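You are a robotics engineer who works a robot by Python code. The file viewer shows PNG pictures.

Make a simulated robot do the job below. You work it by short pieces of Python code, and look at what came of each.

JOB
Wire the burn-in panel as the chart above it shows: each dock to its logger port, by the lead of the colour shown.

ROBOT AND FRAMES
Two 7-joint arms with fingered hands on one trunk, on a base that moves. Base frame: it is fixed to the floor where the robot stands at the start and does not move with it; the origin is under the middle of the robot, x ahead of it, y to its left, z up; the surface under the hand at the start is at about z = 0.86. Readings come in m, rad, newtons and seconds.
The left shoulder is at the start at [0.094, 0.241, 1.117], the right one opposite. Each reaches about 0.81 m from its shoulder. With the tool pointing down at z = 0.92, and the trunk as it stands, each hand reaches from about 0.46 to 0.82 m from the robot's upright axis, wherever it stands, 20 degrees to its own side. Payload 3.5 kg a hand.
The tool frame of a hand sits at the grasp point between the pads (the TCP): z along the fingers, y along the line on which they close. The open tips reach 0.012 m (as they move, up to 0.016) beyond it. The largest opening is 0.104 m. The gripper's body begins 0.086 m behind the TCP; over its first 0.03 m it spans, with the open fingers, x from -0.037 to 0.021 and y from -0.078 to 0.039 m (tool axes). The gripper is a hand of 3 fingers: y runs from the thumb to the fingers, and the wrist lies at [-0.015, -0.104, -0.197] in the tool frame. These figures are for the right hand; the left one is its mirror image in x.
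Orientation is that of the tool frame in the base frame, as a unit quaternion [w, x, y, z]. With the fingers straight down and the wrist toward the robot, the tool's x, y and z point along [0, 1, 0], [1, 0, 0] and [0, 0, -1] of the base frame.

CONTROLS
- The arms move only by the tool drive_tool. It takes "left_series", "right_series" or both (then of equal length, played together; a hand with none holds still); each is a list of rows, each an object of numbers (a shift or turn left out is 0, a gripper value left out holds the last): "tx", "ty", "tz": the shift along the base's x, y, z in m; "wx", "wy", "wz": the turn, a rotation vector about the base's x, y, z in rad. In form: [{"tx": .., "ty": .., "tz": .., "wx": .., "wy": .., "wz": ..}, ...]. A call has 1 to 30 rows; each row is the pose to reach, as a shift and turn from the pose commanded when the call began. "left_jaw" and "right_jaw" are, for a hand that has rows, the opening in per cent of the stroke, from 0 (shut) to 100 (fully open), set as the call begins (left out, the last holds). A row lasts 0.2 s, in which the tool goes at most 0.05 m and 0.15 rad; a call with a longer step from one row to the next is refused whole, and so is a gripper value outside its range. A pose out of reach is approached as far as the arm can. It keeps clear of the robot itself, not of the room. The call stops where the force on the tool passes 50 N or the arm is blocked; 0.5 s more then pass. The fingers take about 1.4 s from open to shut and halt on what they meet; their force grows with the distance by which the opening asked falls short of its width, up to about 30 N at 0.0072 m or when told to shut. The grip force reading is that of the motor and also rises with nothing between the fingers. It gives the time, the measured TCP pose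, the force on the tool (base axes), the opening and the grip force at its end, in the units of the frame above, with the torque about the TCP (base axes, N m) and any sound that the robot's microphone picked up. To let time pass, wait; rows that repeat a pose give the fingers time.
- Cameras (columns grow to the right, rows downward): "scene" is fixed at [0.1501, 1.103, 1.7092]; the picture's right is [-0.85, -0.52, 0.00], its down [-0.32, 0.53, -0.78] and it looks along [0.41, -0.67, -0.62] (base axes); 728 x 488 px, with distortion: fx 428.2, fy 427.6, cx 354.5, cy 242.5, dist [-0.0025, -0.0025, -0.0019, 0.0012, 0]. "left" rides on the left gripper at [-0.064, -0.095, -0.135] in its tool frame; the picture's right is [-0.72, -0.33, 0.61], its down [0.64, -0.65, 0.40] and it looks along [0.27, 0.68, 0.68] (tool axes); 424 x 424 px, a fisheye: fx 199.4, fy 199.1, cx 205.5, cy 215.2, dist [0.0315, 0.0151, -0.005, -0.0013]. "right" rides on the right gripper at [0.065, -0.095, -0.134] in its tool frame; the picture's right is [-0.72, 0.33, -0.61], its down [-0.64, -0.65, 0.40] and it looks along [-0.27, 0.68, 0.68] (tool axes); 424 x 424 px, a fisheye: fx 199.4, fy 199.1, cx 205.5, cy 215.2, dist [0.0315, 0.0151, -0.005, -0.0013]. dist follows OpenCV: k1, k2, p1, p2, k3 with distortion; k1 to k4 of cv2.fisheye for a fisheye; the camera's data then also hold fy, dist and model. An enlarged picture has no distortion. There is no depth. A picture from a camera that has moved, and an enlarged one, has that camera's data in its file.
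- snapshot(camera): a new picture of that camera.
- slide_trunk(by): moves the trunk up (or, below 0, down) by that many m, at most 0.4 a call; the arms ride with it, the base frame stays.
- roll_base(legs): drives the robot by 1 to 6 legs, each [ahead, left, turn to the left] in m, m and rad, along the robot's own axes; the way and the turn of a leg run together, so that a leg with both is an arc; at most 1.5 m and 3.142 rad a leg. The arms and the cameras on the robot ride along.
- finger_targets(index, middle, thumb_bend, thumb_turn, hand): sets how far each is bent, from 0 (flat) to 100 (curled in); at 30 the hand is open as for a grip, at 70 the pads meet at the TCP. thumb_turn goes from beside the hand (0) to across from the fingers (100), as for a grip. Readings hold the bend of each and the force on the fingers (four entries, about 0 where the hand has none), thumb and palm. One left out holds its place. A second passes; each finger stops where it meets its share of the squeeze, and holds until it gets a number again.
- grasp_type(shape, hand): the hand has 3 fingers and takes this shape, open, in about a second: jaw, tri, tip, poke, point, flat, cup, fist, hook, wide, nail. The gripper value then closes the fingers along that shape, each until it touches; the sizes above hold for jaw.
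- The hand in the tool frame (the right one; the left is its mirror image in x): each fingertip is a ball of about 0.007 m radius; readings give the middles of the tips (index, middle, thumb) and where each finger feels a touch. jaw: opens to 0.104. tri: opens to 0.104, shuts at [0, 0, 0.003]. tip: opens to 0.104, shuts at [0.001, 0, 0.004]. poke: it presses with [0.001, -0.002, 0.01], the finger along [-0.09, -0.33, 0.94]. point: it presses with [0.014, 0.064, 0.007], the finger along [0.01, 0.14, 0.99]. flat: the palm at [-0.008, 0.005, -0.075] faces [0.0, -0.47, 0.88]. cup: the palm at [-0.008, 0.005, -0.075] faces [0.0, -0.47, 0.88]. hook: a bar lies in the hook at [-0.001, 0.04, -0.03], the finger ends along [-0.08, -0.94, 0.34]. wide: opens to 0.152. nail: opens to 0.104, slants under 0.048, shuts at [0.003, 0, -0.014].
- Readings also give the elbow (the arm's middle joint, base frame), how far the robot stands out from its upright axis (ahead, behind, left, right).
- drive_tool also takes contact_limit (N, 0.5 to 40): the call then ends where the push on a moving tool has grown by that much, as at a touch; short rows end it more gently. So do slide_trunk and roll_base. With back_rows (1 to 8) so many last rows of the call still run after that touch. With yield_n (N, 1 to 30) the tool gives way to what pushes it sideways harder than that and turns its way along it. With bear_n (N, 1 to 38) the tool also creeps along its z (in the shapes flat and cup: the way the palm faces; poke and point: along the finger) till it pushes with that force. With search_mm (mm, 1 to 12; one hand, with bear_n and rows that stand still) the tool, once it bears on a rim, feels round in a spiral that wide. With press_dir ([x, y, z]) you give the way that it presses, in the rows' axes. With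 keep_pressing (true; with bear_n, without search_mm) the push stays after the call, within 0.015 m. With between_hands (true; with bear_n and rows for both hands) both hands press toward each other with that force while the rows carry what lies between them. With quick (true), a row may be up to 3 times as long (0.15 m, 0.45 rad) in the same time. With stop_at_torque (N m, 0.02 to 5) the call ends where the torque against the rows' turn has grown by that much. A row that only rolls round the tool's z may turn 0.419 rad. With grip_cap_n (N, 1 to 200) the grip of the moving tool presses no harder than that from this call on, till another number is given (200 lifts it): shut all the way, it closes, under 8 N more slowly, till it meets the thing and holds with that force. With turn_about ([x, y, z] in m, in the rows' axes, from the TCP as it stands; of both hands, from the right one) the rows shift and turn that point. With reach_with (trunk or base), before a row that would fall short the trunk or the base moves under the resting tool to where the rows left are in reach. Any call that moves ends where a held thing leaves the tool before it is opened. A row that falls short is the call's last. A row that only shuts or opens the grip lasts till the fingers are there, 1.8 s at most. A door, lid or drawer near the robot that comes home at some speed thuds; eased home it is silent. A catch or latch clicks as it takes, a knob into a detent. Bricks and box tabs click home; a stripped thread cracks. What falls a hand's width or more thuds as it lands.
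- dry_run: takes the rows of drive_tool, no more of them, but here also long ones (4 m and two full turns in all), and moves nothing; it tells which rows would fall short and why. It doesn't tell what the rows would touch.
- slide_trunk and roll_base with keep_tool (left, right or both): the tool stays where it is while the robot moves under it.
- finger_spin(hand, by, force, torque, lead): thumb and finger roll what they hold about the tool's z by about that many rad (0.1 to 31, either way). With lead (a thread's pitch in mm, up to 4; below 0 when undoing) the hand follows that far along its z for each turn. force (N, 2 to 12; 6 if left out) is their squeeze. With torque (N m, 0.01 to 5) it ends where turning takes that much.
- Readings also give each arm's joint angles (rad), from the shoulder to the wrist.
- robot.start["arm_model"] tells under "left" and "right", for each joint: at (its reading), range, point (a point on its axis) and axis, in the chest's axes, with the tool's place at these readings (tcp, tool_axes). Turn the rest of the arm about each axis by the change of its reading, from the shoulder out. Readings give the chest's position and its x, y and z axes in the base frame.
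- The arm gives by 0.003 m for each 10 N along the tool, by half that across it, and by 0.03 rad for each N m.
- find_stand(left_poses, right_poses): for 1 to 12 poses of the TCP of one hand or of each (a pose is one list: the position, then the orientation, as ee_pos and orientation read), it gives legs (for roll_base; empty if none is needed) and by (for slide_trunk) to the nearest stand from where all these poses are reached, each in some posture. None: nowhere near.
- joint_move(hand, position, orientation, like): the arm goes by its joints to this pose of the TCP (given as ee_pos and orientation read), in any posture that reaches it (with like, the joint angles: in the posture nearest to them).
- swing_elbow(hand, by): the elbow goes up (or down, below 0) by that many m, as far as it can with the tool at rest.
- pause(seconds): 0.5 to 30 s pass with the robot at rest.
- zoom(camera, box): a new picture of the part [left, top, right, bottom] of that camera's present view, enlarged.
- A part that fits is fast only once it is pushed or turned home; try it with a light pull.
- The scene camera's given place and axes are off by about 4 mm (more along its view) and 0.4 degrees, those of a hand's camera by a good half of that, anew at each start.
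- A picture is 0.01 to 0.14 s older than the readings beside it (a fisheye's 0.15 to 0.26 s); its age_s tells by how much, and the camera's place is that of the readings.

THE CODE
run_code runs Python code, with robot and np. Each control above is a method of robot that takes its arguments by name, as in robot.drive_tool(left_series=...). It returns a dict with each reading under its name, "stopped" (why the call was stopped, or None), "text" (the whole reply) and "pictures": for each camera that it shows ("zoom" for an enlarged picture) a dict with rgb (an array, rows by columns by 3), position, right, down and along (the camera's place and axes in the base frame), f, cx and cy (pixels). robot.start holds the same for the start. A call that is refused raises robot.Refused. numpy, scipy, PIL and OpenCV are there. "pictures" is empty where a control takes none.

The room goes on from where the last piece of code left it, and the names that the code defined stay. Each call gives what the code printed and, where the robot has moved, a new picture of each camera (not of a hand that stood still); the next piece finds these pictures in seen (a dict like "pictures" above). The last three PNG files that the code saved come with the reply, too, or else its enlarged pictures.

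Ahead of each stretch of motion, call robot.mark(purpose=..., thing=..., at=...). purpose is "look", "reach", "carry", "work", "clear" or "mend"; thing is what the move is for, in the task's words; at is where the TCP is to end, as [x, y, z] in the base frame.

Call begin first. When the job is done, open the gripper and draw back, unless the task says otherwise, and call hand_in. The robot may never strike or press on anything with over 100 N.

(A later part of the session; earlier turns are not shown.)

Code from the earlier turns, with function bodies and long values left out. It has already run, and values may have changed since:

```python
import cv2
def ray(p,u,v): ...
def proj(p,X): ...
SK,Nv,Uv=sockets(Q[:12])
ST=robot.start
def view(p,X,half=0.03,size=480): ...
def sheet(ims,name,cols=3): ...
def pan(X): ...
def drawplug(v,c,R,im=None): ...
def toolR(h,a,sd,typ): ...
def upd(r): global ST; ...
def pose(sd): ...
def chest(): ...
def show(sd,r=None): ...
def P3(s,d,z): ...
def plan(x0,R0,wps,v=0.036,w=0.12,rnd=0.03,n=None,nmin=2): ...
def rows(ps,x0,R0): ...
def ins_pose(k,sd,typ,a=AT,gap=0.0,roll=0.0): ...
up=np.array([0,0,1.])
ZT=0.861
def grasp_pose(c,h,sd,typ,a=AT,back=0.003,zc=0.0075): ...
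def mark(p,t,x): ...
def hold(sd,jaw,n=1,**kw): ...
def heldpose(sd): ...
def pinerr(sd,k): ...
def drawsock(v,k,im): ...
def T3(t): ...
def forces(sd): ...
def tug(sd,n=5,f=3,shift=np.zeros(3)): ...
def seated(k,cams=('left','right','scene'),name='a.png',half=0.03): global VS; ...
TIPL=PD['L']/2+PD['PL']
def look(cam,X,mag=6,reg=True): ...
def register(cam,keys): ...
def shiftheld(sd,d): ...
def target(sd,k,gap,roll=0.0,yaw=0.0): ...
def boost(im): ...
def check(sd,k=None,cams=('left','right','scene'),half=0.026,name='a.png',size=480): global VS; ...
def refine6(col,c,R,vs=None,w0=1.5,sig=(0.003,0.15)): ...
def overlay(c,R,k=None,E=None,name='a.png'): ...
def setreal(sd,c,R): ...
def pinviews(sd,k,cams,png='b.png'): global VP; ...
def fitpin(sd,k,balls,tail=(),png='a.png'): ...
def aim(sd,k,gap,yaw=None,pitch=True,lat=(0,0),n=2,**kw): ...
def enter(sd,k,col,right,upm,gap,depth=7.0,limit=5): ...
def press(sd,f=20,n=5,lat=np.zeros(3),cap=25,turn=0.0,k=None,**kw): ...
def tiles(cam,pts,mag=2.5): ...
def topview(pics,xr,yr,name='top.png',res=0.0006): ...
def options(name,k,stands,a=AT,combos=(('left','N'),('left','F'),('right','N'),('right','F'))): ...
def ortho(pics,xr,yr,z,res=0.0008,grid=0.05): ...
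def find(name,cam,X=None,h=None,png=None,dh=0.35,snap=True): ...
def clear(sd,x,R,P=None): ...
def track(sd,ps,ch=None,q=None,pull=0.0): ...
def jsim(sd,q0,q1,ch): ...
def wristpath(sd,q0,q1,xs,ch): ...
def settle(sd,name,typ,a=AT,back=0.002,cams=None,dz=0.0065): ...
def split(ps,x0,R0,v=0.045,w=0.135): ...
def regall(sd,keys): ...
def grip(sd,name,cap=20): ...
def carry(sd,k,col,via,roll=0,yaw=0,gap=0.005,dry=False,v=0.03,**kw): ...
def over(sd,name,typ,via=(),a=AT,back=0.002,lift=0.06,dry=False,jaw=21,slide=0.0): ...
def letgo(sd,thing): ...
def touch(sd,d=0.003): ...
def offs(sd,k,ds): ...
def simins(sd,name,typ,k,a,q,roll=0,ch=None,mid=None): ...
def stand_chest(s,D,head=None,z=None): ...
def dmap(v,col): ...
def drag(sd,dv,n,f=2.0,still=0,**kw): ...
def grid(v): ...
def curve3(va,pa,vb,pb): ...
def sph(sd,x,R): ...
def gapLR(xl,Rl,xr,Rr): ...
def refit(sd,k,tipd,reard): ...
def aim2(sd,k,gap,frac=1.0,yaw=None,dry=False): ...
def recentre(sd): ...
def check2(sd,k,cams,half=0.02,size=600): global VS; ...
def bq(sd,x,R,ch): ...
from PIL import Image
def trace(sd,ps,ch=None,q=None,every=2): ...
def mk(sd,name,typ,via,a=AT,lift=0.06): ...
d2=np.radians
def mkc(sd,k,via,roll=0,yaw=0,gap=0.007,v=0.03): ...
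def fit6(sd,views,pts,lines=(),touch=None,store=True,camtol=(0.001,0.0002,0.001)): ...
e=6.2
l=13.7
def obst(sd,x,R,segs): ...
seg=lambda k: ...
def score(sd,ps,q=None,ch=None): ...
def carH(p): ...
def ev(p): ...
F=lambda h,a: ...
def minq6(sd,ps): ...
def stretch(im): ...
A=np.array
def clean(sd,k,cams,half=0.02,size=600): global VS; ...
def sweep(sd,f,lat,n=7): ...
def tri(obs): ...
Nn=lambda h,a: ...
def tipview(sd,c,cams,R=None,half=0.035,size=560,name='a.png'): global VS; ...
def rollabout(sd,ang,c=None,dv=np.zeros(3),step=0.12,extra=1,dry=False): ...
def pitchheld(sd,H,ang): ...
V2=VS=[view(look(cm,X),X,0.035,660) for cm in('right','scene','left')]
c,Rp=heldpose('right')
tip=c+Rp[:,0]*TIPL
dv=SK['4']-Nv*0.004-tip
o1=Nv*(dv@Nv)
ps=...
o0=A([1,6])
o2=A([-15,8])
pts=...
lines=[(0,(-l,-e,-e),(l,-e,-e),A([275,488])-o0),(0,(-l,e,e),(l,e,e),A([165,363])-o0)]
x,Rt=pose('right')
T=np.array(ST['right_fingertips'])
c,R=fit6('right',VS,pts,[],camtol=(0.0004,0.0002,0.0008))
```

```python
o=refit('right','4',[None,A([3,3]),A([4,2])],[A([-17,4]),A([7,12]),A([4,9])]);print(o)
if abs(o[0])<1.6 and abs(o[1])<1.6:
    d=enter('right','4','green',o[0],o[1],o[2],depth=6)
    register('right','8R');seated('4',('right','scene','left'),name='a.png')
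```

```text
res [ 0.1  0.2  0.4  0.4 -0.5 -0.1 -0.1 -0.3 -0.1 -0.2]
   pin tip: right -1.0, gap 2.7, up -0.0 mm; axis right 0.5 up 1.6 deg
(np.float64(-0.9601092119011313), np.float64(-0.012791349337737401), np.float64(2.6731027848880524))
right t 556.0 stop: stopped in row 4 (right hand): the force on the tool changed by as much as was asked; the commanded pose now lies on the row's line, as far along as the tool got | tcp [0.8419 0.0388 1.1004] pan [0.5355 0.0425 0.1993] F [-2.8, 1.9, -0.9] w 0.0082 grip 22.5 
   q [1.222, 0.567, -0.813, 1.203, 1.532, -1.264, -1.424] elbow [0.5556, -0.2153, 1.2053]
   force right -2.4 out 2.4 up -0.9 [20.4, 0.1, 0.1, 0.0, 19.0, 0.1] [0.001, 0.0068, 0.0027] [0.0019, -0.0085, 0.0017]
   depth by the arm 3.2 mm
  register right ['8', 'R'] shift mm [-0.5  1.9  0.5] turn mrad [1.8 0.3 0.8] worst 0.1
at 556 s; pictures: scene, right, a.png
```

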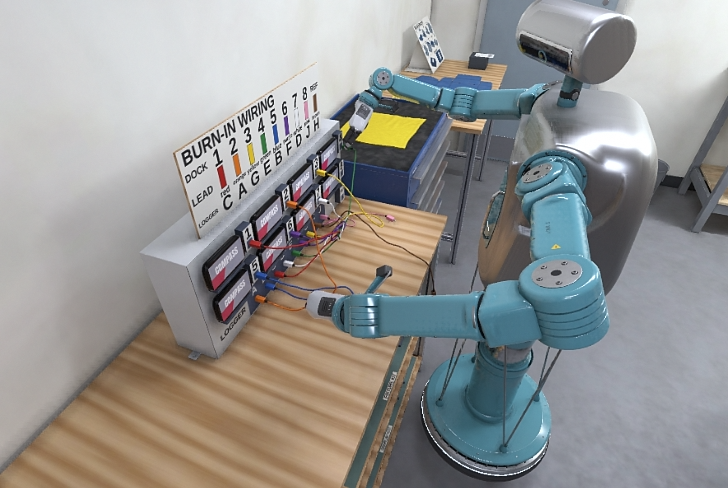

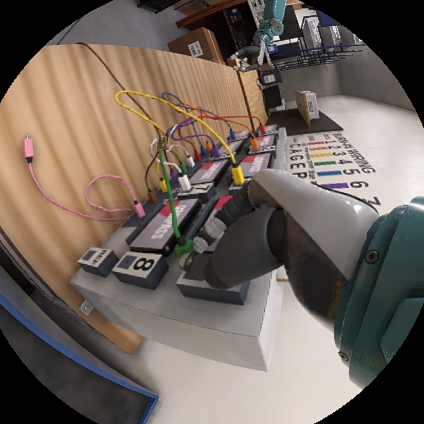

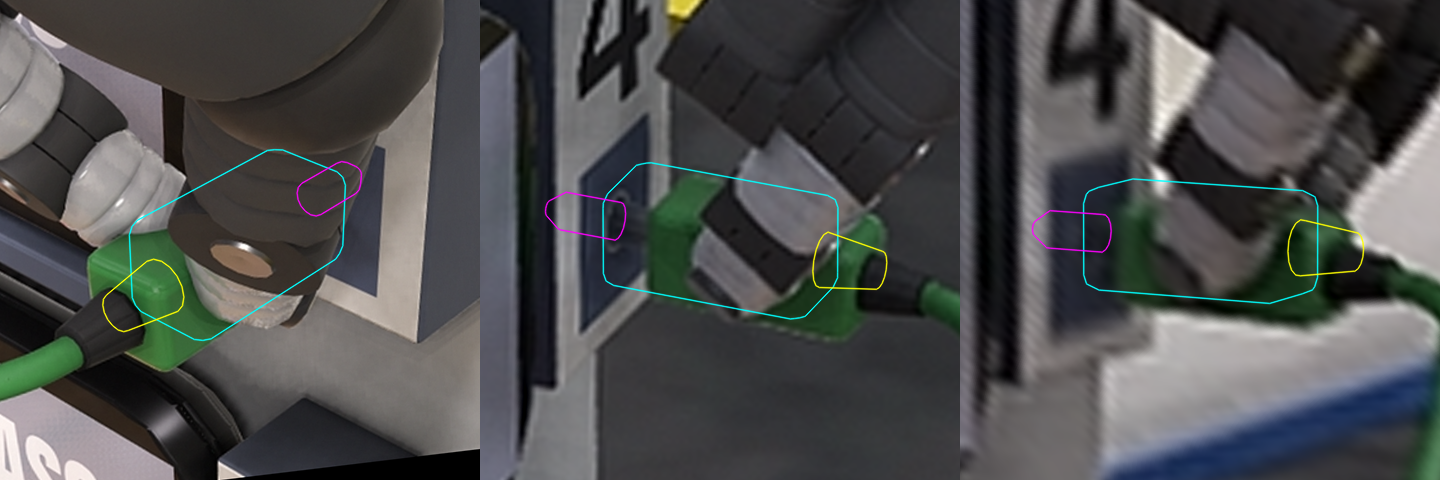

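```python
ok=press('right',19,n=6,lat=up*0.001+Uv*0.0002,k='4');print(ok)
register('right','8R');seated('4',('right','scene','left'),name='a.png')
```

```text
right t 557.5 stop: None | tcp [0.8479 0.0405 1.1024] pan [0.5349 0.0362 0.2013] F [-15.9, -0.1, -0.2] w 0.0082 grip 25.1 
   q [1.244, 0.539, -0.815, 1.138, 1.538, -1.279, -1.457] elbow [0.5597, -0.2039, 1.209]
   force right -2.7 out 15.7 up -0.2 [23.1, 0.0, 0.0, 0.0, 22.2, 0.1] [0.0017, 0.0088, 0.0029] [0.0033, -0.0065, 0.0008]
   went 6.2 mm
False
  register right ['8', 'R'] shift mm [-0.6  2.   0.3] turn mrad [ 0.5 -1.1  0.7] worst 0.3
at 558 s; pictures: scene, right, a.png
```

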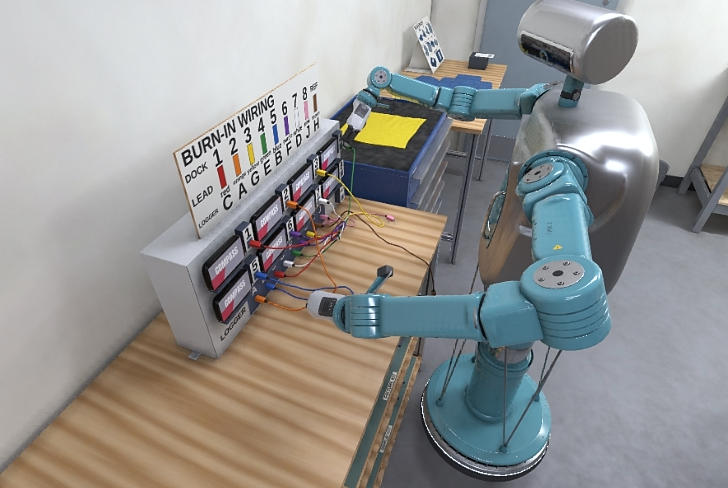

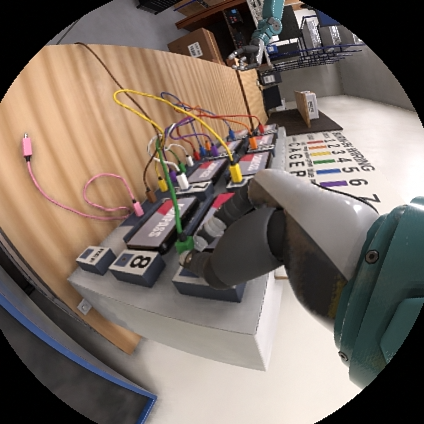

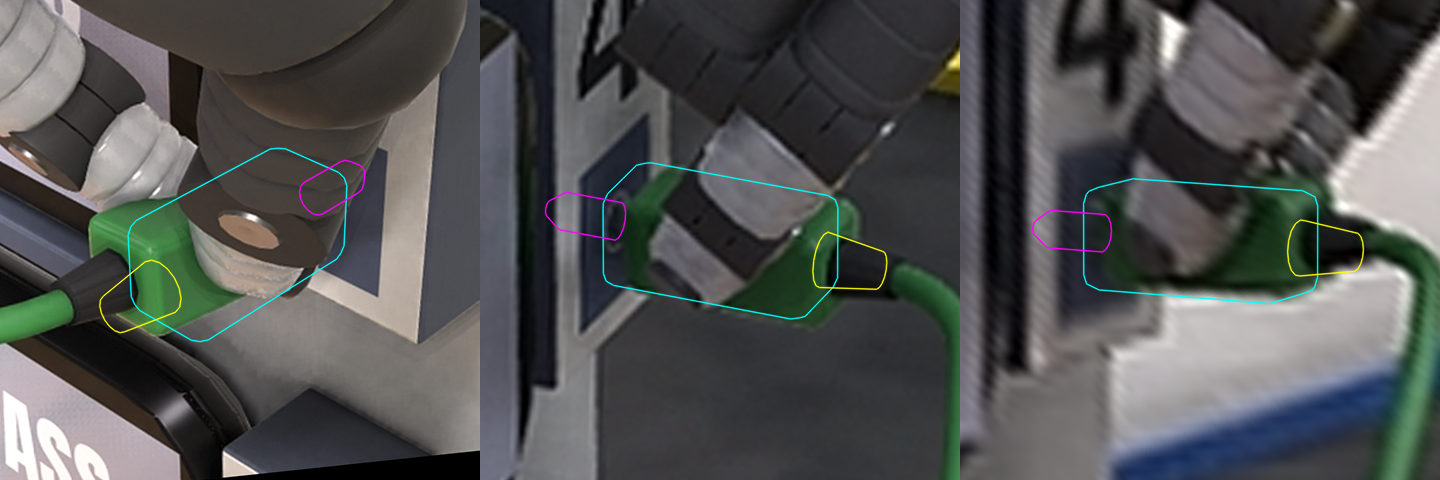

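```python
ok=sweep('right',19,Uv*0.0018-up*0.0007,n=6);print(ok)
register('right','8R');seated('4',('right','scene','left'),name='a.png')
```

```text
right t 559.2 stop: None | tcp [0.851  0.0401 1.1017] pan [0.5358 0.0333 0.2006] F [-11.9, 0.9, 1.5] w 0.0089 grip 25.1 
   q [1.251, 0.531, -0.813, 1.114, 1.538, -1.279, -1.473] elbow [0.5594, -0.2019, 1.2118]
   ! heard: snap
   force right -3.0 out 11.6 up 1.5 [23.3, 0.0, 0.0, 0.0, 21.4, 0.0] [0.0009, 0.0098, 0.0035] [0.0033, -0.0065, 0.0008]
   went 3.0 mm
True
  register right ['8', 'R'] shift mm [-2.   1.9  0.2] turn mrad [0.3 1.2 1.1] worst 0.1
at 559 s; pictures: scene, right, a.png
```

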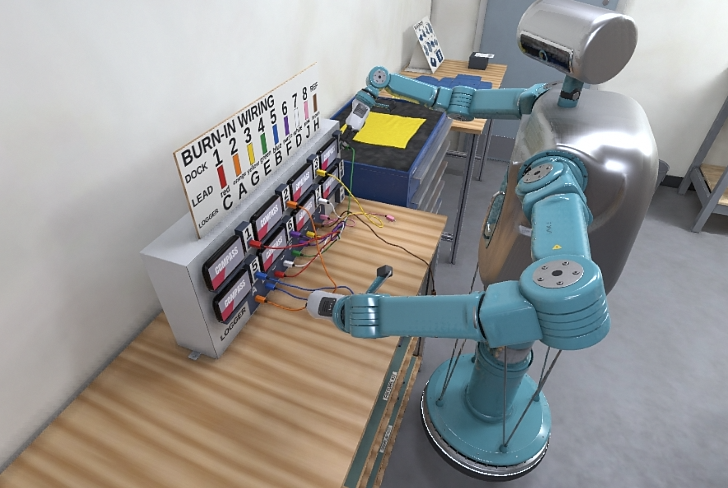

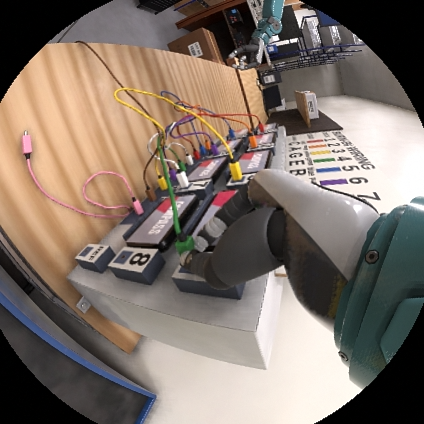

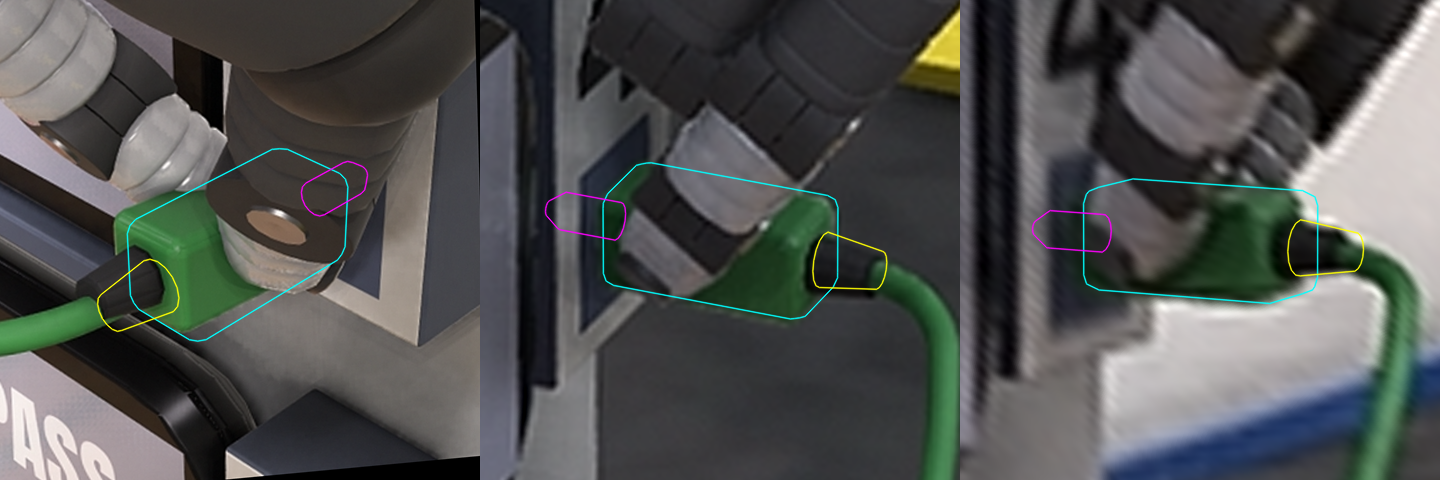

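```python
mark('work','light pull on the green plug in dock 4',pose('right')[0]-Nv*0.004)
tug('right',n=4,f=2.5)
v0=letgo('right','green plug in dock 4')
register('right','8R');seated('4',('right','scene','left'),name='a.png')
z=robot.zoom(camera='scene',box=[270,150,450,330])['pictures']['zoom'];Image.fromarray(z['rgb']).save('b.png')
Xc=P3(0.42,0.2,ZT+0.03);VR=view(look('right',Xc,2),Xc,0.25,900);VL=view(look('left',Xc,2),Xc,0.25,900)
sheet([VR['rgb'],VL['rgb']],'c.png',2)
```

```text
right t 560.4 stop: None | tcp [0.8497 0.0394 1.1   ] pan [0.5363 0.0347 0.1989] F [3.8, 2.4, -1.4] w 0.0076 grip 25.1 
   q [1.236, 0.55, -0.808, 1.157, 1.532, -1.267, -1.454] elbow [0.5584, -0.208, 1.2073]
   force right -1.7 out -4.2 up -1.4 [22.0, 0.1, 0.0, 0.1, 19.6, 0.0] [0.0016, 0.0095, 0.0033] [0.0018, -0.0065, 0.0012]
   mean [-1.04, 2.28, -0.48]
right t 562.8 stop: None | tcp [0.85   0.0396 1.1001] pan [0.5361 0.0343 0.199 ] F [0.4, -0.9, 0.3] w 0.0228 grip 0.1 
   q [1.237, 0.545, -0.81, 1.15, 1.531, -1.267, -1.457] elbow [0.5568, -0.2069, 1.2075]
   fingers [0.0, 0.0, 0.1, 0.1, 0.1, 0.0] [[0.001, 0.0181, 0.0039], [-0.0075, -0.0042, -0.0509], [0.0005, -0.0176, 0.0033]]
  register right ['8', 'R'] shift mm [-0.2  1.5 -0.1] turn mrad [ 1.3 -1.3  0.5] worst 0.2
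at 563 s; pictures: scene, right, a.png, b.png, c.png
```

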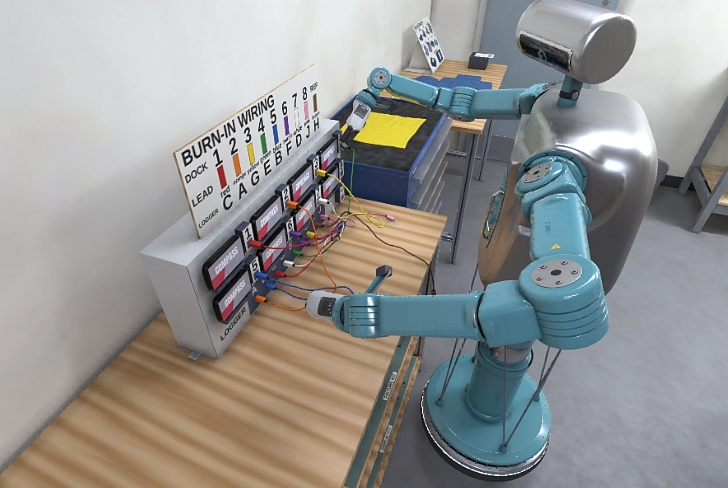

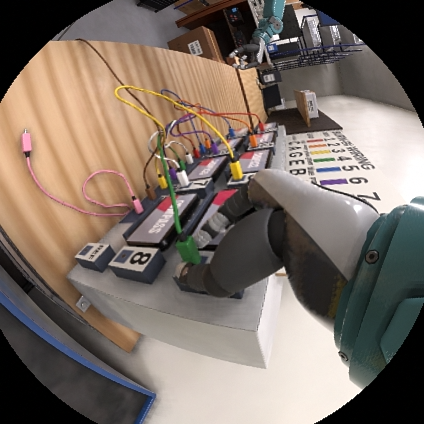

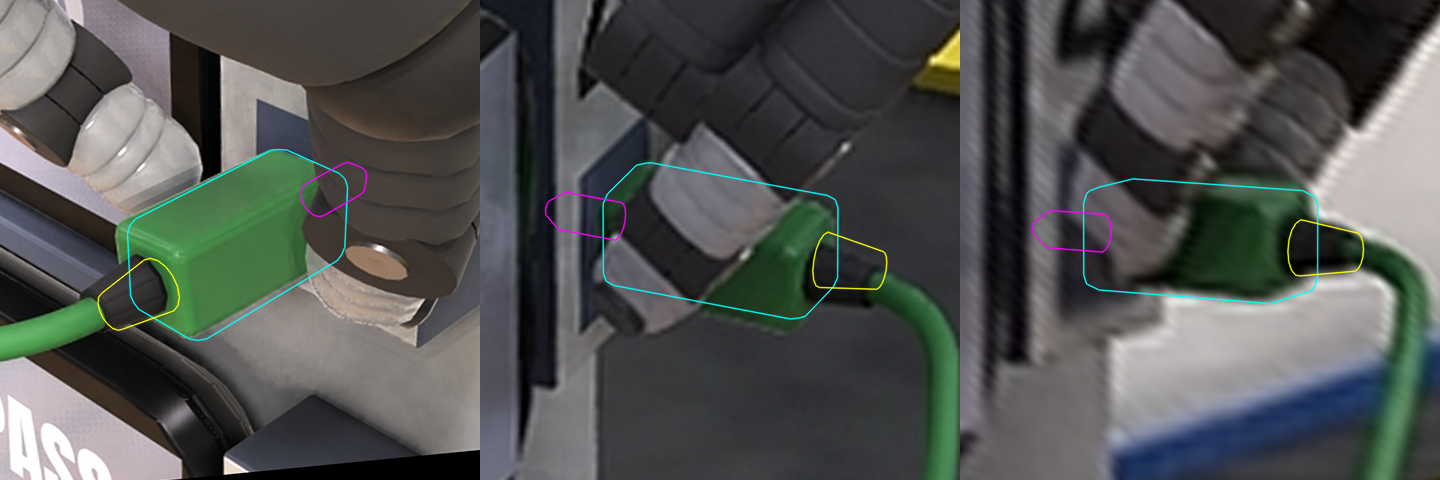

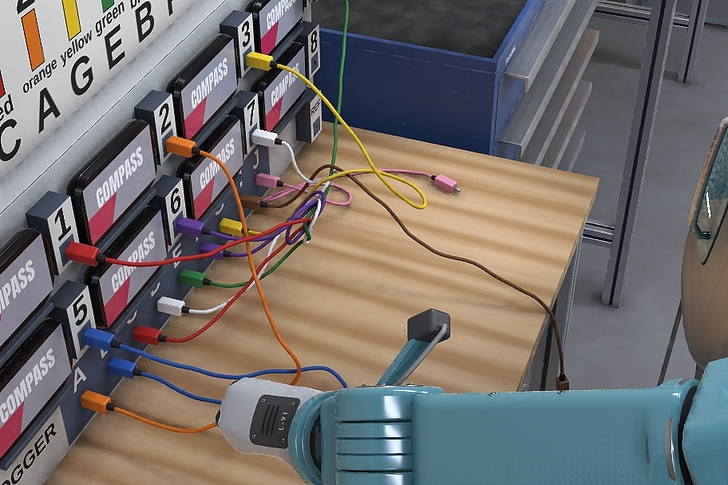

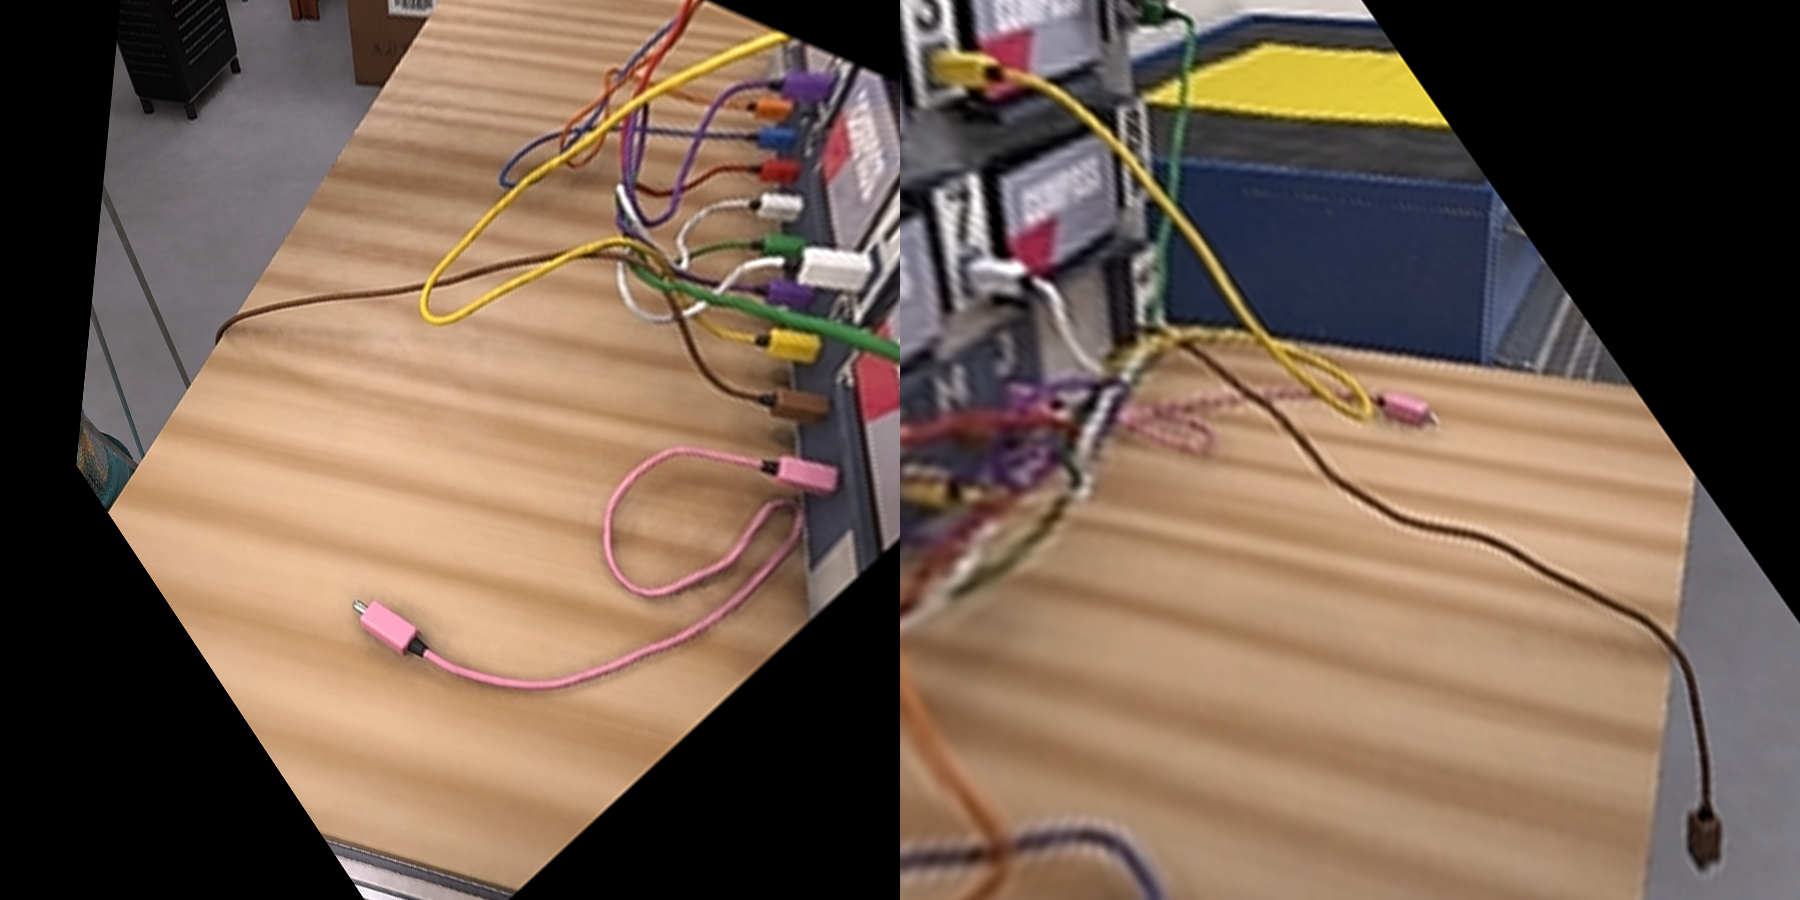

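```python
GL=[P3(0.535,0.06,ZT+0.235),P3(0.52,0.078,ZT+0.222),P3(0.33,0.11,ZT+0.11)];gsegs=[(GL[i],GL[i+1],0.002) for i in range(2)]
for k,above in(('8','4'),('R','8')):
    for a in(30,38,44,50):
        xi,Ri=ins_pose(k,'right','N',d2(a));print(k,a,[bq('right',xi,Ri,stand_chest(s,0.664))[:5] for s in(0.35,0.42,0.5)],np.round(clear('right',xi,Ri),3),obst('right',xi,Ri,[seg(above)]+gsegs))
for a in(38,45):
  for st in(0.35,0.42):
    ch=stand_chest(st,0.664);print('lean',a,'stand',st,' headings -90,-60,-30,0,30')
    for s,d in((0.45,0.2),(0.45,0.27),(0.52,0.15),(0.52,0.22),(0.52,0.28),(0.57,0.15),(0.57,0.22),(0.57,0.28)):
        print('  ',s,d,[bq('right',*grasp_pose(P3(s,d,ZT),d2(h),'right','N',d2(a)),ch)[:5] for h in(-90,-60,-30,0,30)],'bench %.3f'%clear('right',*grasp_pose(P3(s,d,ZT),0,'right','N',d2(a)))[1])
```

```text
8 30 ['0.78 ', '0.79 ', '0.72 '] [0.006 0.145] [(-0.005, 7), (-0.005, 7), (-0.001, 7)]
8 38 ['0.86 ', '0.85 ', '0.79 '] [0.006 0.143] [(0.007, 7), (0.003, 7), (0.002, 4)]
8 44 ['0.78 ', '0.77 ', '0.83 '] [0.006 0.141] [(0.017, 7), (0.009, 7), (0.005, 4)]
8 50 ['0.72 ', '0.71 ', '0.77 '] [0.006 0.14 ] [(0.027, 7), (0.016, 7), (0.009, 4)]
R 30 ['0.53 ', '0.54 ', '0.45 '] [0.027 0.05 ] [(-0.006, 7), (0.05, 8), (0.05, 8)]
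R 38 ['0.67 ', '0.69 ', '0.61 '] [0.03  0.048] [(0.006, 7), (0.061, 8), (0.061, 8)]
R 44 ['0.75 ', '0.76 ', '0.65 '] [0.03  0.046] [(0.015, 7), (0.072, 8), (0.072, 8)]
R 50 ['0.80 ', '0.81 ', '0.74 '] [0.03  0.045] [(0.025, 7), (0.083, 8), (0.081, 7)]
lean 38 stand 0.35  headings -90,-60,-30,0,30
   0.45 0.2 ['0.25 ', '0.51 ', '0.34 ', '0.33 ', '0.53 '] bench 0.015
   0.45 0.27 ['0.21 ', '0.34 ', '0.14 ', '0.11 ', '0.27 '] bench 0.015
   0.52 0.15 ['0.37 ', '0.60 ', '0.43 ', '0.50 ', '0.79 '] bench 0.015
   0.52 0.22 ['0.32 ', '0.34 ', '0.19 ', '0.24 ', '0.48 '] bench 0.015
   0.52 0.28 ['0.31 ', '0.17 ', '0.03 ', '0.06 ', '0.26 '] bench 0.015
   0.57 0.15 ['0.41 ', '0.52 ', '0.41 ', '0.52 ', '0.85 '] bench 0.015
   0.57 0.22 ['0.40 ', '0.27 ', '0.17 ', '0.26 ', '0.53 '] bench 0.015
   0.57 0.28 ['0.34 ', '0.10 ', '0.00 ', '0.08 ', '0.31 '] bench 0.015
lean 38 stand 0.42  headings -90,-60,-30,0,30
   0.45 0.2 ['0.08 ', '0.33 ', '0.48 ', '0.40 ', '0.56 '] bench 0.015
   0.45 0.27 ['0.11 ', '0.33 ', '0.28 ', '0.19 ', '0.30 '] bench 0.015
   0.52 0.15 ['0.25 ', '0.50 ', '0.51 ', '0.52 ', '0.76 '] bench 0.015
   0.52 0.22 ['0.23 ', '0.49 ', '0.27 ', '0.26 ', '0.45 '] bench 0.015
   0.52 0.28 ['0.21 ', '0.32 ', '0.11 ', '0.08 ', '0.23 '] bench 0.015
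   0.57 0.15 ['0.36 ', '0.62 ', '0.45 ', '0.50 ', '0.78 '] bench 0.015
   0.57 0.22 ['0.28 ', '0.38 ', '0.21 ', '0.24 ', '0.46 '] bench 0.015
   0.57 0.28 ['0.27 ', '0.21 ', '0.04 ', '0.06 ', '0.25 '] bench 0.015
lean 45 stand 0.35  headings -90,-60,-30,0,30
   0.45 0.2 ['0.22 ', '0.45 ', '0.36 ', '0.31 ', '0.50 '] bench 0.013
   0.45 0.27 ['0.19 ', '0.42 ', '0.17 ', '0.11 ', '0.25 '] bench 0.013
   0.52 0.15 ['0.35 ', '0.61 ', '0.43 ', '0.47 ', '0.75 '] bench 0.013
   0.52 0.22 ['0.27 ', '0.40 ', '0.20 ', '0.23 ', '0.46 '] bench 0.013
   0.52 0.28 ['0.27 ', '0.23 ', '0.05 ', '0.06 ', '0.25 '] bench 0.013
   0.57 0.15 ['0.38 ', '0.57 ', '0.40 ', '0.49 ', '0.82 '] bench 0.013
   0.57 0.22 ['0.36 ', '0.32 ', '0.17 ', '0.25 ', '0.52 '] bench 0.013
   0.57 0.28 ['0.36 ', '0.15 ', '0.02 ', '0.08 ', '0.31 '] bench 0.013
lean 45 stand 0.42  headings -90,-60,-30,0,30
   0.45 0.2 ['--', '0.27 ', '0.51 ', '0.39 ', '0.53 '] bench 0.013
   0.45 0.27 ['0.05 ', '0.27 ', '0.32 ', '0.19 ', '0.28 '] bench 0.013
   0.52 0.15 ['0.15 ', '0.44 ', '0.52 ', '0.49 ', '0.72 '] bench 0.013
   0.52 0.22 ['0.21 ', '0.45 ', '0.30 ', '0.25 ', '0.43 '] bench 0.013
   0.52 0.28 ['0.19 ', '0.40 ', '0.15 ', '0.08 ', '0.22 '] bench 0.013
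   0.57 0.15 ['0.31 ', '0.56 ', '0.45 ', '0.47 ', '0.74 '] bench 0.013
   0.57 0.22 ['0.24 ', '0.44 ', '0.22 ', '0.23 ', '0.44 '] bench 0.013
   0.57 0.28 ['0.24 ', '0.27 ', '0.07 ', '0.06 ', '0.24 '] bench 0.013
at 563 s; pictures: none, as the robot has not moved
```

```python
Xb=P3(0.28,0.37,ZT-0.02)
VB=[view(look(cm,Xb,4),Xb,0.11,660) for cm in('scene','left','right')]
ims=[]
for v in VB:
    im=v['rgb'].copy()
    for s in np.arange(0.2,0.37,0.02):
        uv=proj(v,P3(s,0.385,ZT));cv2.circle(im,(int(uv[0]),int(uv[1])),2,(255,0,0),-1);cv2.putText(im,'%d'%round(s*100),(int(uv[0])-22,int(uv[1])+4),0,0.35,(0,0,255),1)
    ims.append(im)
sheet(ims,'a.png',3)
```

```text
at 563 s; pictures: a.png
```

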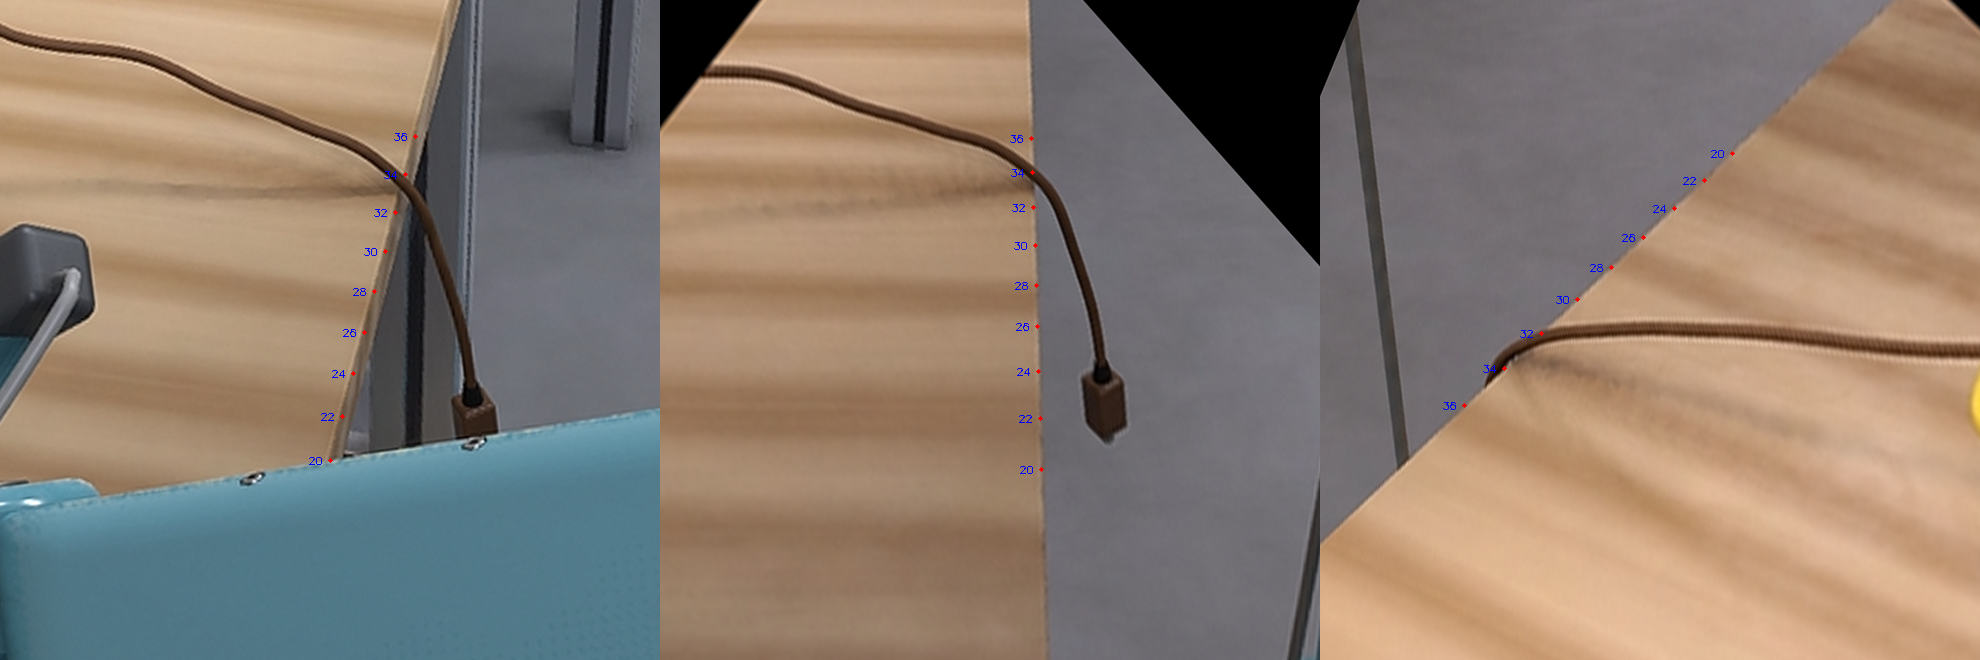

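```python
def curve3(v1,pts1,v2,poly2,zr=(ZT-0.15,ZT+0.15)):
    poly2=np.array(poly2,float);out=[]
    for uv in pts1:
        o,d=ray(v1,*uv);best_=None
        for z in np.arange(zr[0],zr[1],0.0005):
            P=o+d*(z-o[2])/d[2];q=proj(v2,P);a=poly2[:-1];b=poly2[1:];t=np.clip(((q-a)*(b-a)).sum(1)/((b-a)**2).sum(1),0,1);e_=np.linalg.norm(a+t[:,None]*(b-a)-q,axis=1).min()
            if best_ is None or e_<best_[0]: best_=(e_,P)
        out.append(best_[1]);print(uv,(pan(best_[1])+[0,0,0.04]).round(4),'%.1f'%best_[0])
    return out
polyR=[(168,382),(178,362),(198,346),(230,334),(280,330),(340,329),(430,332),(500,340),(580,348),(660,351)]
C=curve3(VB[0],[(60,46),(150,60),(240,102),(300,125),(350,146),(385,168),(405,185)],VB[2],polyR)
# the hanging part from scene and left
print((pan(tri([(VB[0],(473,400)),(VB[1],(443,375))]))+[0,0,0.04]).round(4))
```

```text
(60, 46) [0.3256 0.2702 0.0504] 1.4
(150, 60) [0.331  0.2995 0.0444] 1.1
(240, 102) [0.3297 0.3302 0.0319] 0.7
(300, 125) [0.331  0.3503 0.0239] 0.7
(350, 146) [0.332  0.3672 0.0164] 0.2
(385, 168) [0.3322 0.3793 0.0084] 0.5
(405, 185) [0.3321 0.3862 0.0019] 0.3
[ 0.3244  0.4131 -0.0862]
at 563 s; pictures: none, as the robot has not moved
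```

```python
ypts=[((790,36),(1000-900,72)),((660,95),(1110-900,135)),((520,185),(1235-900,295)),((430,312),(1370-900,412)),((560,262),(1260-900,337))]
YL=[tri([(VR,a),(VL,b)]) for a,b in ypts];print([(pan(p)+[0,0,0.04]).round(3) for p in YL])
ysegs=[(YL[i],YL[i+1],0.002) for i in range(4)]
PB=P3(0.3319,0.365,ZT+0.0173)
def tippose(P,h,a,sd='right'):
    R=Nn(h,a);return P-R@np.array([0.0005,0,0.004]),R
ch=chest()
for h in(-190,-170,-150,-140,10):
    print('pinch',h,[(a,bq('right',*tippose(PB,h,a),ch)[:5]) for a in(-30,-15,0,15,30)],bq('right',*tippose(PB,h,0),ch))
for P in(P3(0.41,0.29,ZT+0.03),P3(0.43,0.27,ZT+0.03),P3(0.45,0.18,ZT+0.19)):
  for h in(-60,-40,-20):
    print(pan(P).round(2),h,[(a,bq('right',*tippose(P,h,a),ch)[:5]) for a in(-30,-15,0,15,30)],obst('right',*tippose(P,h,0),ysegs))
```

```text
[array([0.331, 0.08 , 0.23 ]), array([0.348, 0.122, 0.207]), array([0.339, 0.179, 0.148]), array([0.37 , 0.225, 0.082]), array([0.363, 0.166, 0.119])]
pinch -190 [(-30, '--'), (-15, '0.05 '), (0, '0.13 '), (15, '0.18 '), (30, '0.15 ')] 0.13 [ 1.32 -0.27 -2.    1.26 -1.52  1.76  0.39]
pinch -170 [(-30, '--'), (-15, '0.05 '), (0, '0.10 '), (15, '0.12 '), (30, '0.06 ')] 0.10 [ 1.36 -0.3  -2.07  1.38 -1.64  1.76  0.2 ]
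pinch -150 [(-30, '0.12 '), (-15, '0.08 '), (0, '0.10 '), (15, '0.08 '), (30, '0.01 ')] 0.10 [ 1.39 -0.3  -2.12  1.53 -1.79  1.74  0.03]
pinch -140 [(-30, '0.21 '), (-15, '0.11 '), (0, '0.11 '), (15, '0.07 '), (30, '--')] 0.11 [ 1.41 -0.29 -2.15  1.61 -1.88  1.73 -0.06]
pinch 10 [(-30, '0.71 '), (-15, '0.44 '), (0, '0.23 '), (15, '0.09 '), (30, '0.01 ')] 0.23 [ 0.61  0.43 -1.16  1.93  0.91 -1.12 -0.39]
[ 0.41  0.29 -0.01] -60 [(-30, '0.16 '), (-15, '0.08 '), (0, '0.06 '), (15, '0.11 '), (30, '0.22 ')] [(0.163, 4), (0.092, 4), (0.024, 4), (0.024, 4)]
[ 0.41  0.29 -0.01] -40 [(-30, '0.35 '), (-15, '0.19 '), (0, '0.09 '), (15, '0.05 '), (30, '0.09 ')] [(0.165, 4), (0.091, 4), (0.023, 4), (0.023, 4)]
[ 0.41  0.29 -0.01] -20 [(-30, '0.57 '), (-15, '0.34 '), (0, '0.17 '), (15, '0.06 '), (30, '0.02 ')] [(0.168, 7), (0.095, 4), (0.029, 4), (0.029, 4)]
[ 0.43  0.27 -0.01] -60 [(-30, '0.23 '), (-15, '0.13 '), (0, '0.09 '), (15, '0.12 '), (30, '0.22 ')] [(0.156, 4), (0.092, 4), (0.031, 4), (0.031, 4)]
[ 0.43  0.27 -0.01] -40 [(-30, '0.42 '), (-15, '0.25 '), (0, '0.13 '), (15, '0.08 '), (30, '0.10 ')] [(0.156, 4), (0.088, 4), (0.023, 4), (0.023, 4)]
[ 0.43  0.27 -0.01] -20 [(-30, '0.66 '), (-15, '0.42 '), (0, '0.23 '), (15, '0.10 '), (30, '0.04 ')] [(0.16, 4), (0.089, 4), (0.022, 4), (0.022, 4)]
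[0.45 0.18 0.15] -60 [(-30, '0.28 '), (-15, '0.20 '), (0, '0.16 '), (15, '0.15 '), (30, '0.13 ')] [(0.079, 2), (0.079, 2), (0.104, 0), (0.097, 0)]
[0.45 0.18 0.15] -40 [(-30, '0.54 '), (-15, '0.37 '), (0, '0.23 '), (15, '0.13 '), (30, '0.07 ')] [(0.069, 2), (0.069, 2), (0.099, 0), (0.093, 0)]
[0.45 0.18 0.15] -20 [(-30, '0.67 '), (-15, '0.58 '), (0, '0.36 '), (15, '0.18 '), (30, '0.03 ')] [(0.065, 2), (0.064, 2), (0.09, 2), (0.09, 0)]
at 563 s; pictures: none, as the robot has not moved
```

```python
def tp(P,h,a,sd):
    R=toolR(d2(h),d2(a),sd,'N');return P-R@np.array([0,0,0.004]),R
PL_=P3(0.42,0.28,ZT+0.03);PU=P3(0.45,0.18,ZT+0.19)
print('right')
for h in(90,120,140,160):
    print(h,[(a,bq('right',*tp(PU,h,a,'right'),ch)[:5],bq('right',*tp(PL_,h,a,'right'),ch)[:5],min(o[0] for o in obst('right',*tp(PL_,h,a,'right'),ysegs))) for a in(-30,-15,0,15)])
print('left pinch')
for h in(-10,10,30):
    print(h,[(a,bq('left',*tp(PB,h,a,'left'),ch)[:5],min(o[0] for o in obst('left',*tp(PB,h,a,'left'),ysegs))) for a in(-40,-30,-15,0,15)])
for h in(90,120,140,160):
    print(h,[(a,bq('left',*tp(PU,h,a,'left'),ch)[:5],bq('left',*tp(PL_,h,a,'left'),ch)[:5],min(o[0] for o in obst('left',*tp(PL_,h,a,'left'),ysegs))) for a in(-30,-15,0,15)])
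```

```text
right
90 [(-30, '--', '-0.13', -0.021), (-15, '--', '0.36 ', 0.002), (0, '0.12 ', '0.52 ', 0.039), (15, '0.26 ', '0.63 ', 0.056)]
120 [(-30, '--', '0.08 ', -0.0), (-15, '--', '0.22 ', 0.004), (0, '--', '0.33 ', 0.016), (15, '--', '0.37 ', 0.03)]
140 [(-30, '0.00 ', '0.13 ', 0.019), (-15, '0.02 ', '0.22 ', 0.011), (0, '0.00 ', '0.27 ', 0.009), (15, '--', '0.26 ', 0.014)]
160 [(-30, '0.14 ', '0.18 ', 0.04), (-15, '0.13 ', '0.25 ', 0.026), (0, '0.06 ', '0.27 ', 0.009), (15, '--', '0.22 ', 0.004)]
left pinch
-10 [(-40, '0.55 ', 0.014), (-30, '0.68 ', 0.04), (-15, '0.56 ', 0.08), (0, '0.32 ', 0.108), (15, '0.13 ', 0.134)]
10 [(-40, '0.66 ', 0.054), (-30, '0.65 ', 0.067), (-15, '0.39 ', 0.091), (0, '0.18 ', 0.115), (15, '0.03 ', 0.128)]
30 [(-40, '0.60 ', 0.073), (-30, '0.44 ', 0.08), (-15, '0.23 ', 0.093), (0, '0.07 ', 0.108), (15, '-0.02', 0.119)]
90 [(-30, '0.45 ', '0.31 ', 0.009), (-15, '0.49 ', '0.34 ', 0.024), (0, '0.35 ', '0.37 ', 0.041), (15, '0.19 ', '0.21 ', 0.049)]
120 [(-30, '0.32 ', '0.31 ', 0.014), (-15, '0.19 ', '0.26 ', 0.017), (0, '0.09 ', '0.13 ', 0.025), (15, '--', '0.00 ', 0.037)]
140 [(-30, '0.27 ', '0.24 ', 0.029), (-15, '0.17 ', '0.17 ', 0.022), (0, '0.01 ', '0.08 ', 0.021), (15, '--', '--', 0.025)]
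160 [(-30, '0.08 ', '0.07 ', 0.043), (-15, '0.01 ', '0.06 ', 0.034), (0, '--', '--', 0.024), (15, '--', '--', 0.017)]
at 563 s; pictures: none, as the robot has not moved
```

```python
x,R=pose('right');xp_,Rp_=tp(PB-up*0.003,5,-22,'right')
W=[(x-R[:,2]*0.045,R),(P3(0.53,0.16,ZT+0.27),Nn(8,15)),(P3(0.42,0.3,ZT+0.15),Nn(5,-20)),(xp_+up*0.05,Rp_),(xp_+up*0.015,Rp_)]
psA=split(plan(x,R,W,v=0.036,rnd=0.04),x,R,w=0.148);print(len(psA),minq6('right',psA));qA=track('right',psA)
print(min(min(o[0] for o in obst('right',a,b_,ysegs+gsegs[1:])) for a,b_ in psA[2:]))
for hu,au,hl,al in((60,-5,85,5),(70,0,90,10),(50,-10,80,0),(75,5,95,15)):
    W2=[tp(PB+up*0.19,15,-20,'right'),tp(P3(0.505,0.29,ZT+0.19),hu,au,'right'),tp(P3(0.49,0.295,ZT+0.145),hu+5,au,'right'),tp(P3(0.43,0.305,ZT+0.09),(hu+hl)/2+5,(au+al)/2,'right'),tp(P3(0.375,0.31,ZT+0.025),hl,al,'right')]
    ps=split(plan(xp_,Rp_,W2,v=0.03,rnd=0.03),xp_,Rp_,w=0.148);s=score('right',ps,qA);print(hu,au,hl,al,len(ps),np.round(s[:3],2),s[3].round(2),min(min(o[0] for o in obst('right',a,b_,ysegs+gsegs)) for a,b_ in ps))
print([(h,bq('right',*grasp_pose(P3(0.51,0.29,ZT),d2(h),'right','N',d2(38)),ch)[:5]) for h in(-140,-120,-100,-80,-60)])
```

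```text
17 (np.float64(1.15), np.float64(0.17), np.float64(0.59), array([ 0.75,  0.41, -1.17,  1.69,  1.36, -1.15, -0.37]))
  track: err 0.0000 margin 0.59 (end 0.81) elbow z 1.079 panel 0.006 bench 0.038 [ 0.75  0.41 -1.17  1.69  1.36 -1.15 -0.37]
0.042
60 -5 85 5 23 [0.13 0.   0.17] [ 0.94  0.2  -1.21  1.31  1.51 -1.68 -1.89] 0.024
70 0 90 10 25 [0.1  0.   0.16] [ 0.92  0.23 -1.18  1.33  1.51 -1.69 -2.02] 0.025
50 -10 80 0 22 [0.17 0.   0.16] [ 0.96  0.18 -1.23  1.27  1.51 -1.69 -1.78] 0.023
75 5 95 15 25 [0.1  0.   0.16] [ 0.91  0.24 -1.16  1.33  1.52 -1.7  -2.15] 0.025
[(-140, '0.17 '), (-120, '0.10 '), (-100, '0.22 '), (-80, '0.31 '), (-60, '0.14 ')]
at 563 s; pictures: none, as the robot has not moved
```

```python
mark('mend','brown lead hanging over the bench edge: pinch its cable',xp_)
upd(robot.drive_tool(right_series=rows(psA,x,R),right_jaw=20));show('right')
tipview('right',PB,('right','scene','left'),half=0.045)
print([proj(v,PB).round() for v in VS])
```

```text
right t 566.7 stop: None | tcp [0.489  0.1805 0.8953] pan [ 0.3342  0.3651 -0.0058] F [-0.3, -0.6, 0.2] w 0.0196 grip 0.1 
   q [0.74, 0.407, -1.164, 1.702, 1.351, -1.164, -0.368] elbow [0.4852, -0.1768, 1.0803]
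[array([280., 280.]), array([280., 280.]), array([280., 280.])]
at 567 s; pictures: scene, right, a.png
```

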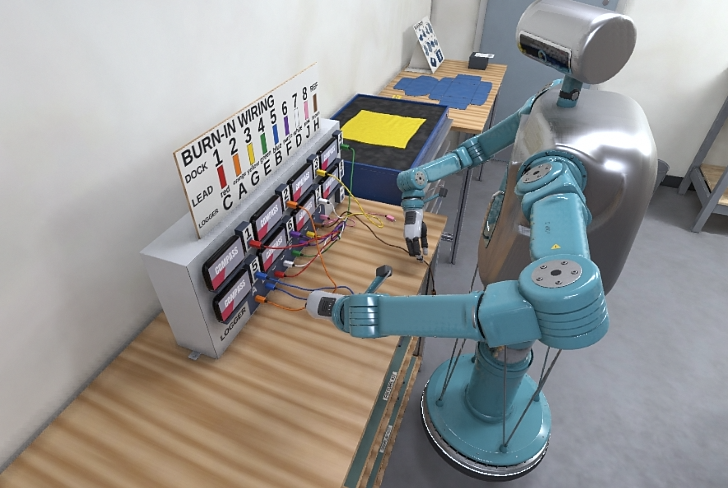

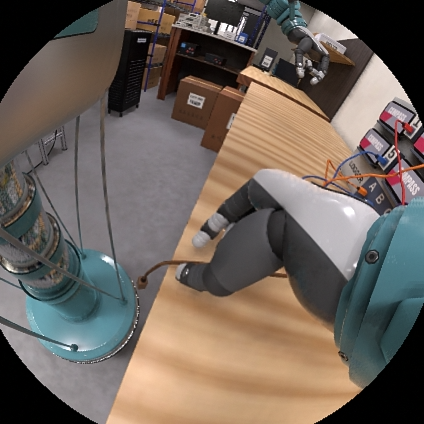

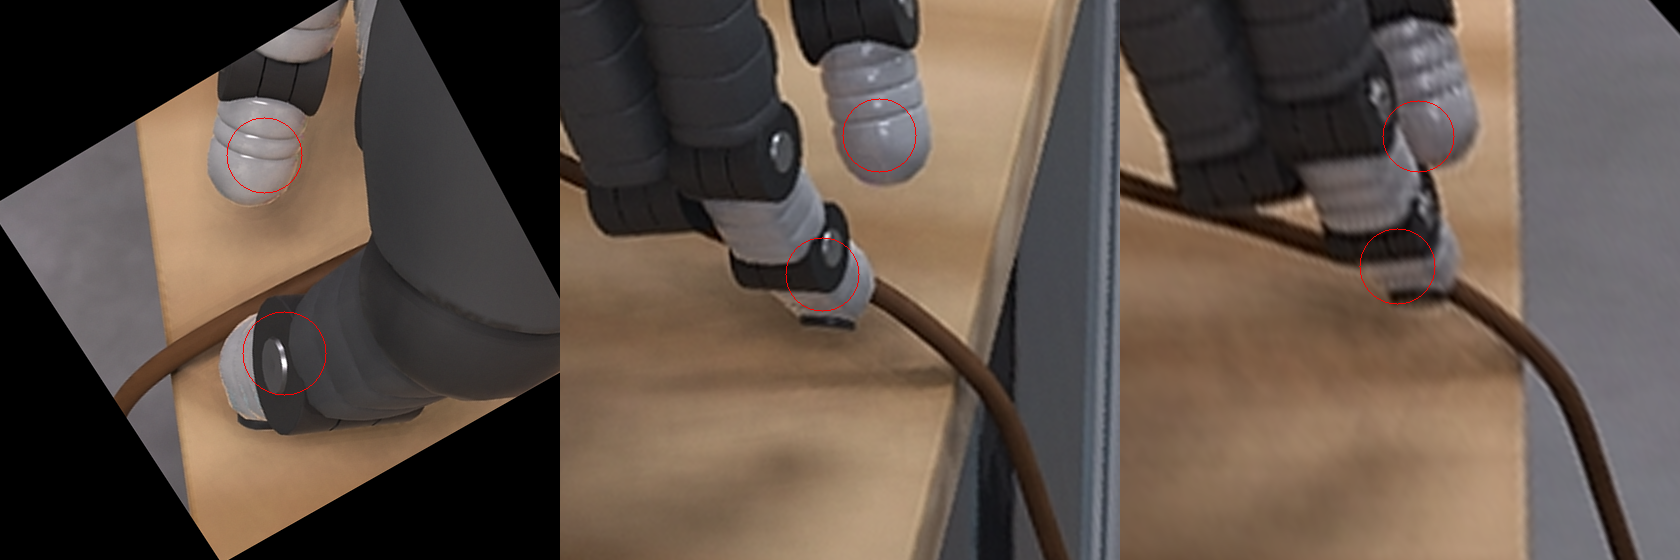

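```python
x,R=pose('right')
upd(robot.drive_tool(right_series=[T3(-up*0.008-Uv*0.001),T3(-up*0.0142-Uv*0.0015),T3(-up*0.0142-Uv*0.0015)]))
hold('right',0,grip_cap_n=12)
tipview('right',PB,('right','scene','left'),half=0.045);print(ST['right_touch'])
```

```text
right t 568.8 stop: None | tcp [0.4874 0.1815 0.8821] pan [ 0.3329  0.3665 -0.019 ] F [-0.3, -0.6, 0.5] w 0.0 grip 12.6 
   q [0.724, 0.396, -1.173, 1.665, 1.344, -1.143, -0.4] elbow [0.482, -0.1724, 1.0769]
   fingers [0.0, 0.1, 0.0, 0.0, 0.0, 0.0] [[0.0018, 0.0083, 0.006], [-0.009, -0.004, -0.0472], [0.0001, -0.0071, 0.0042]]
[[0.0018, 0.0079, 0.0033], None, [0.0014, -0.0045, 0.0011]]
at 571 s; pictures: scene, right, a.png
```

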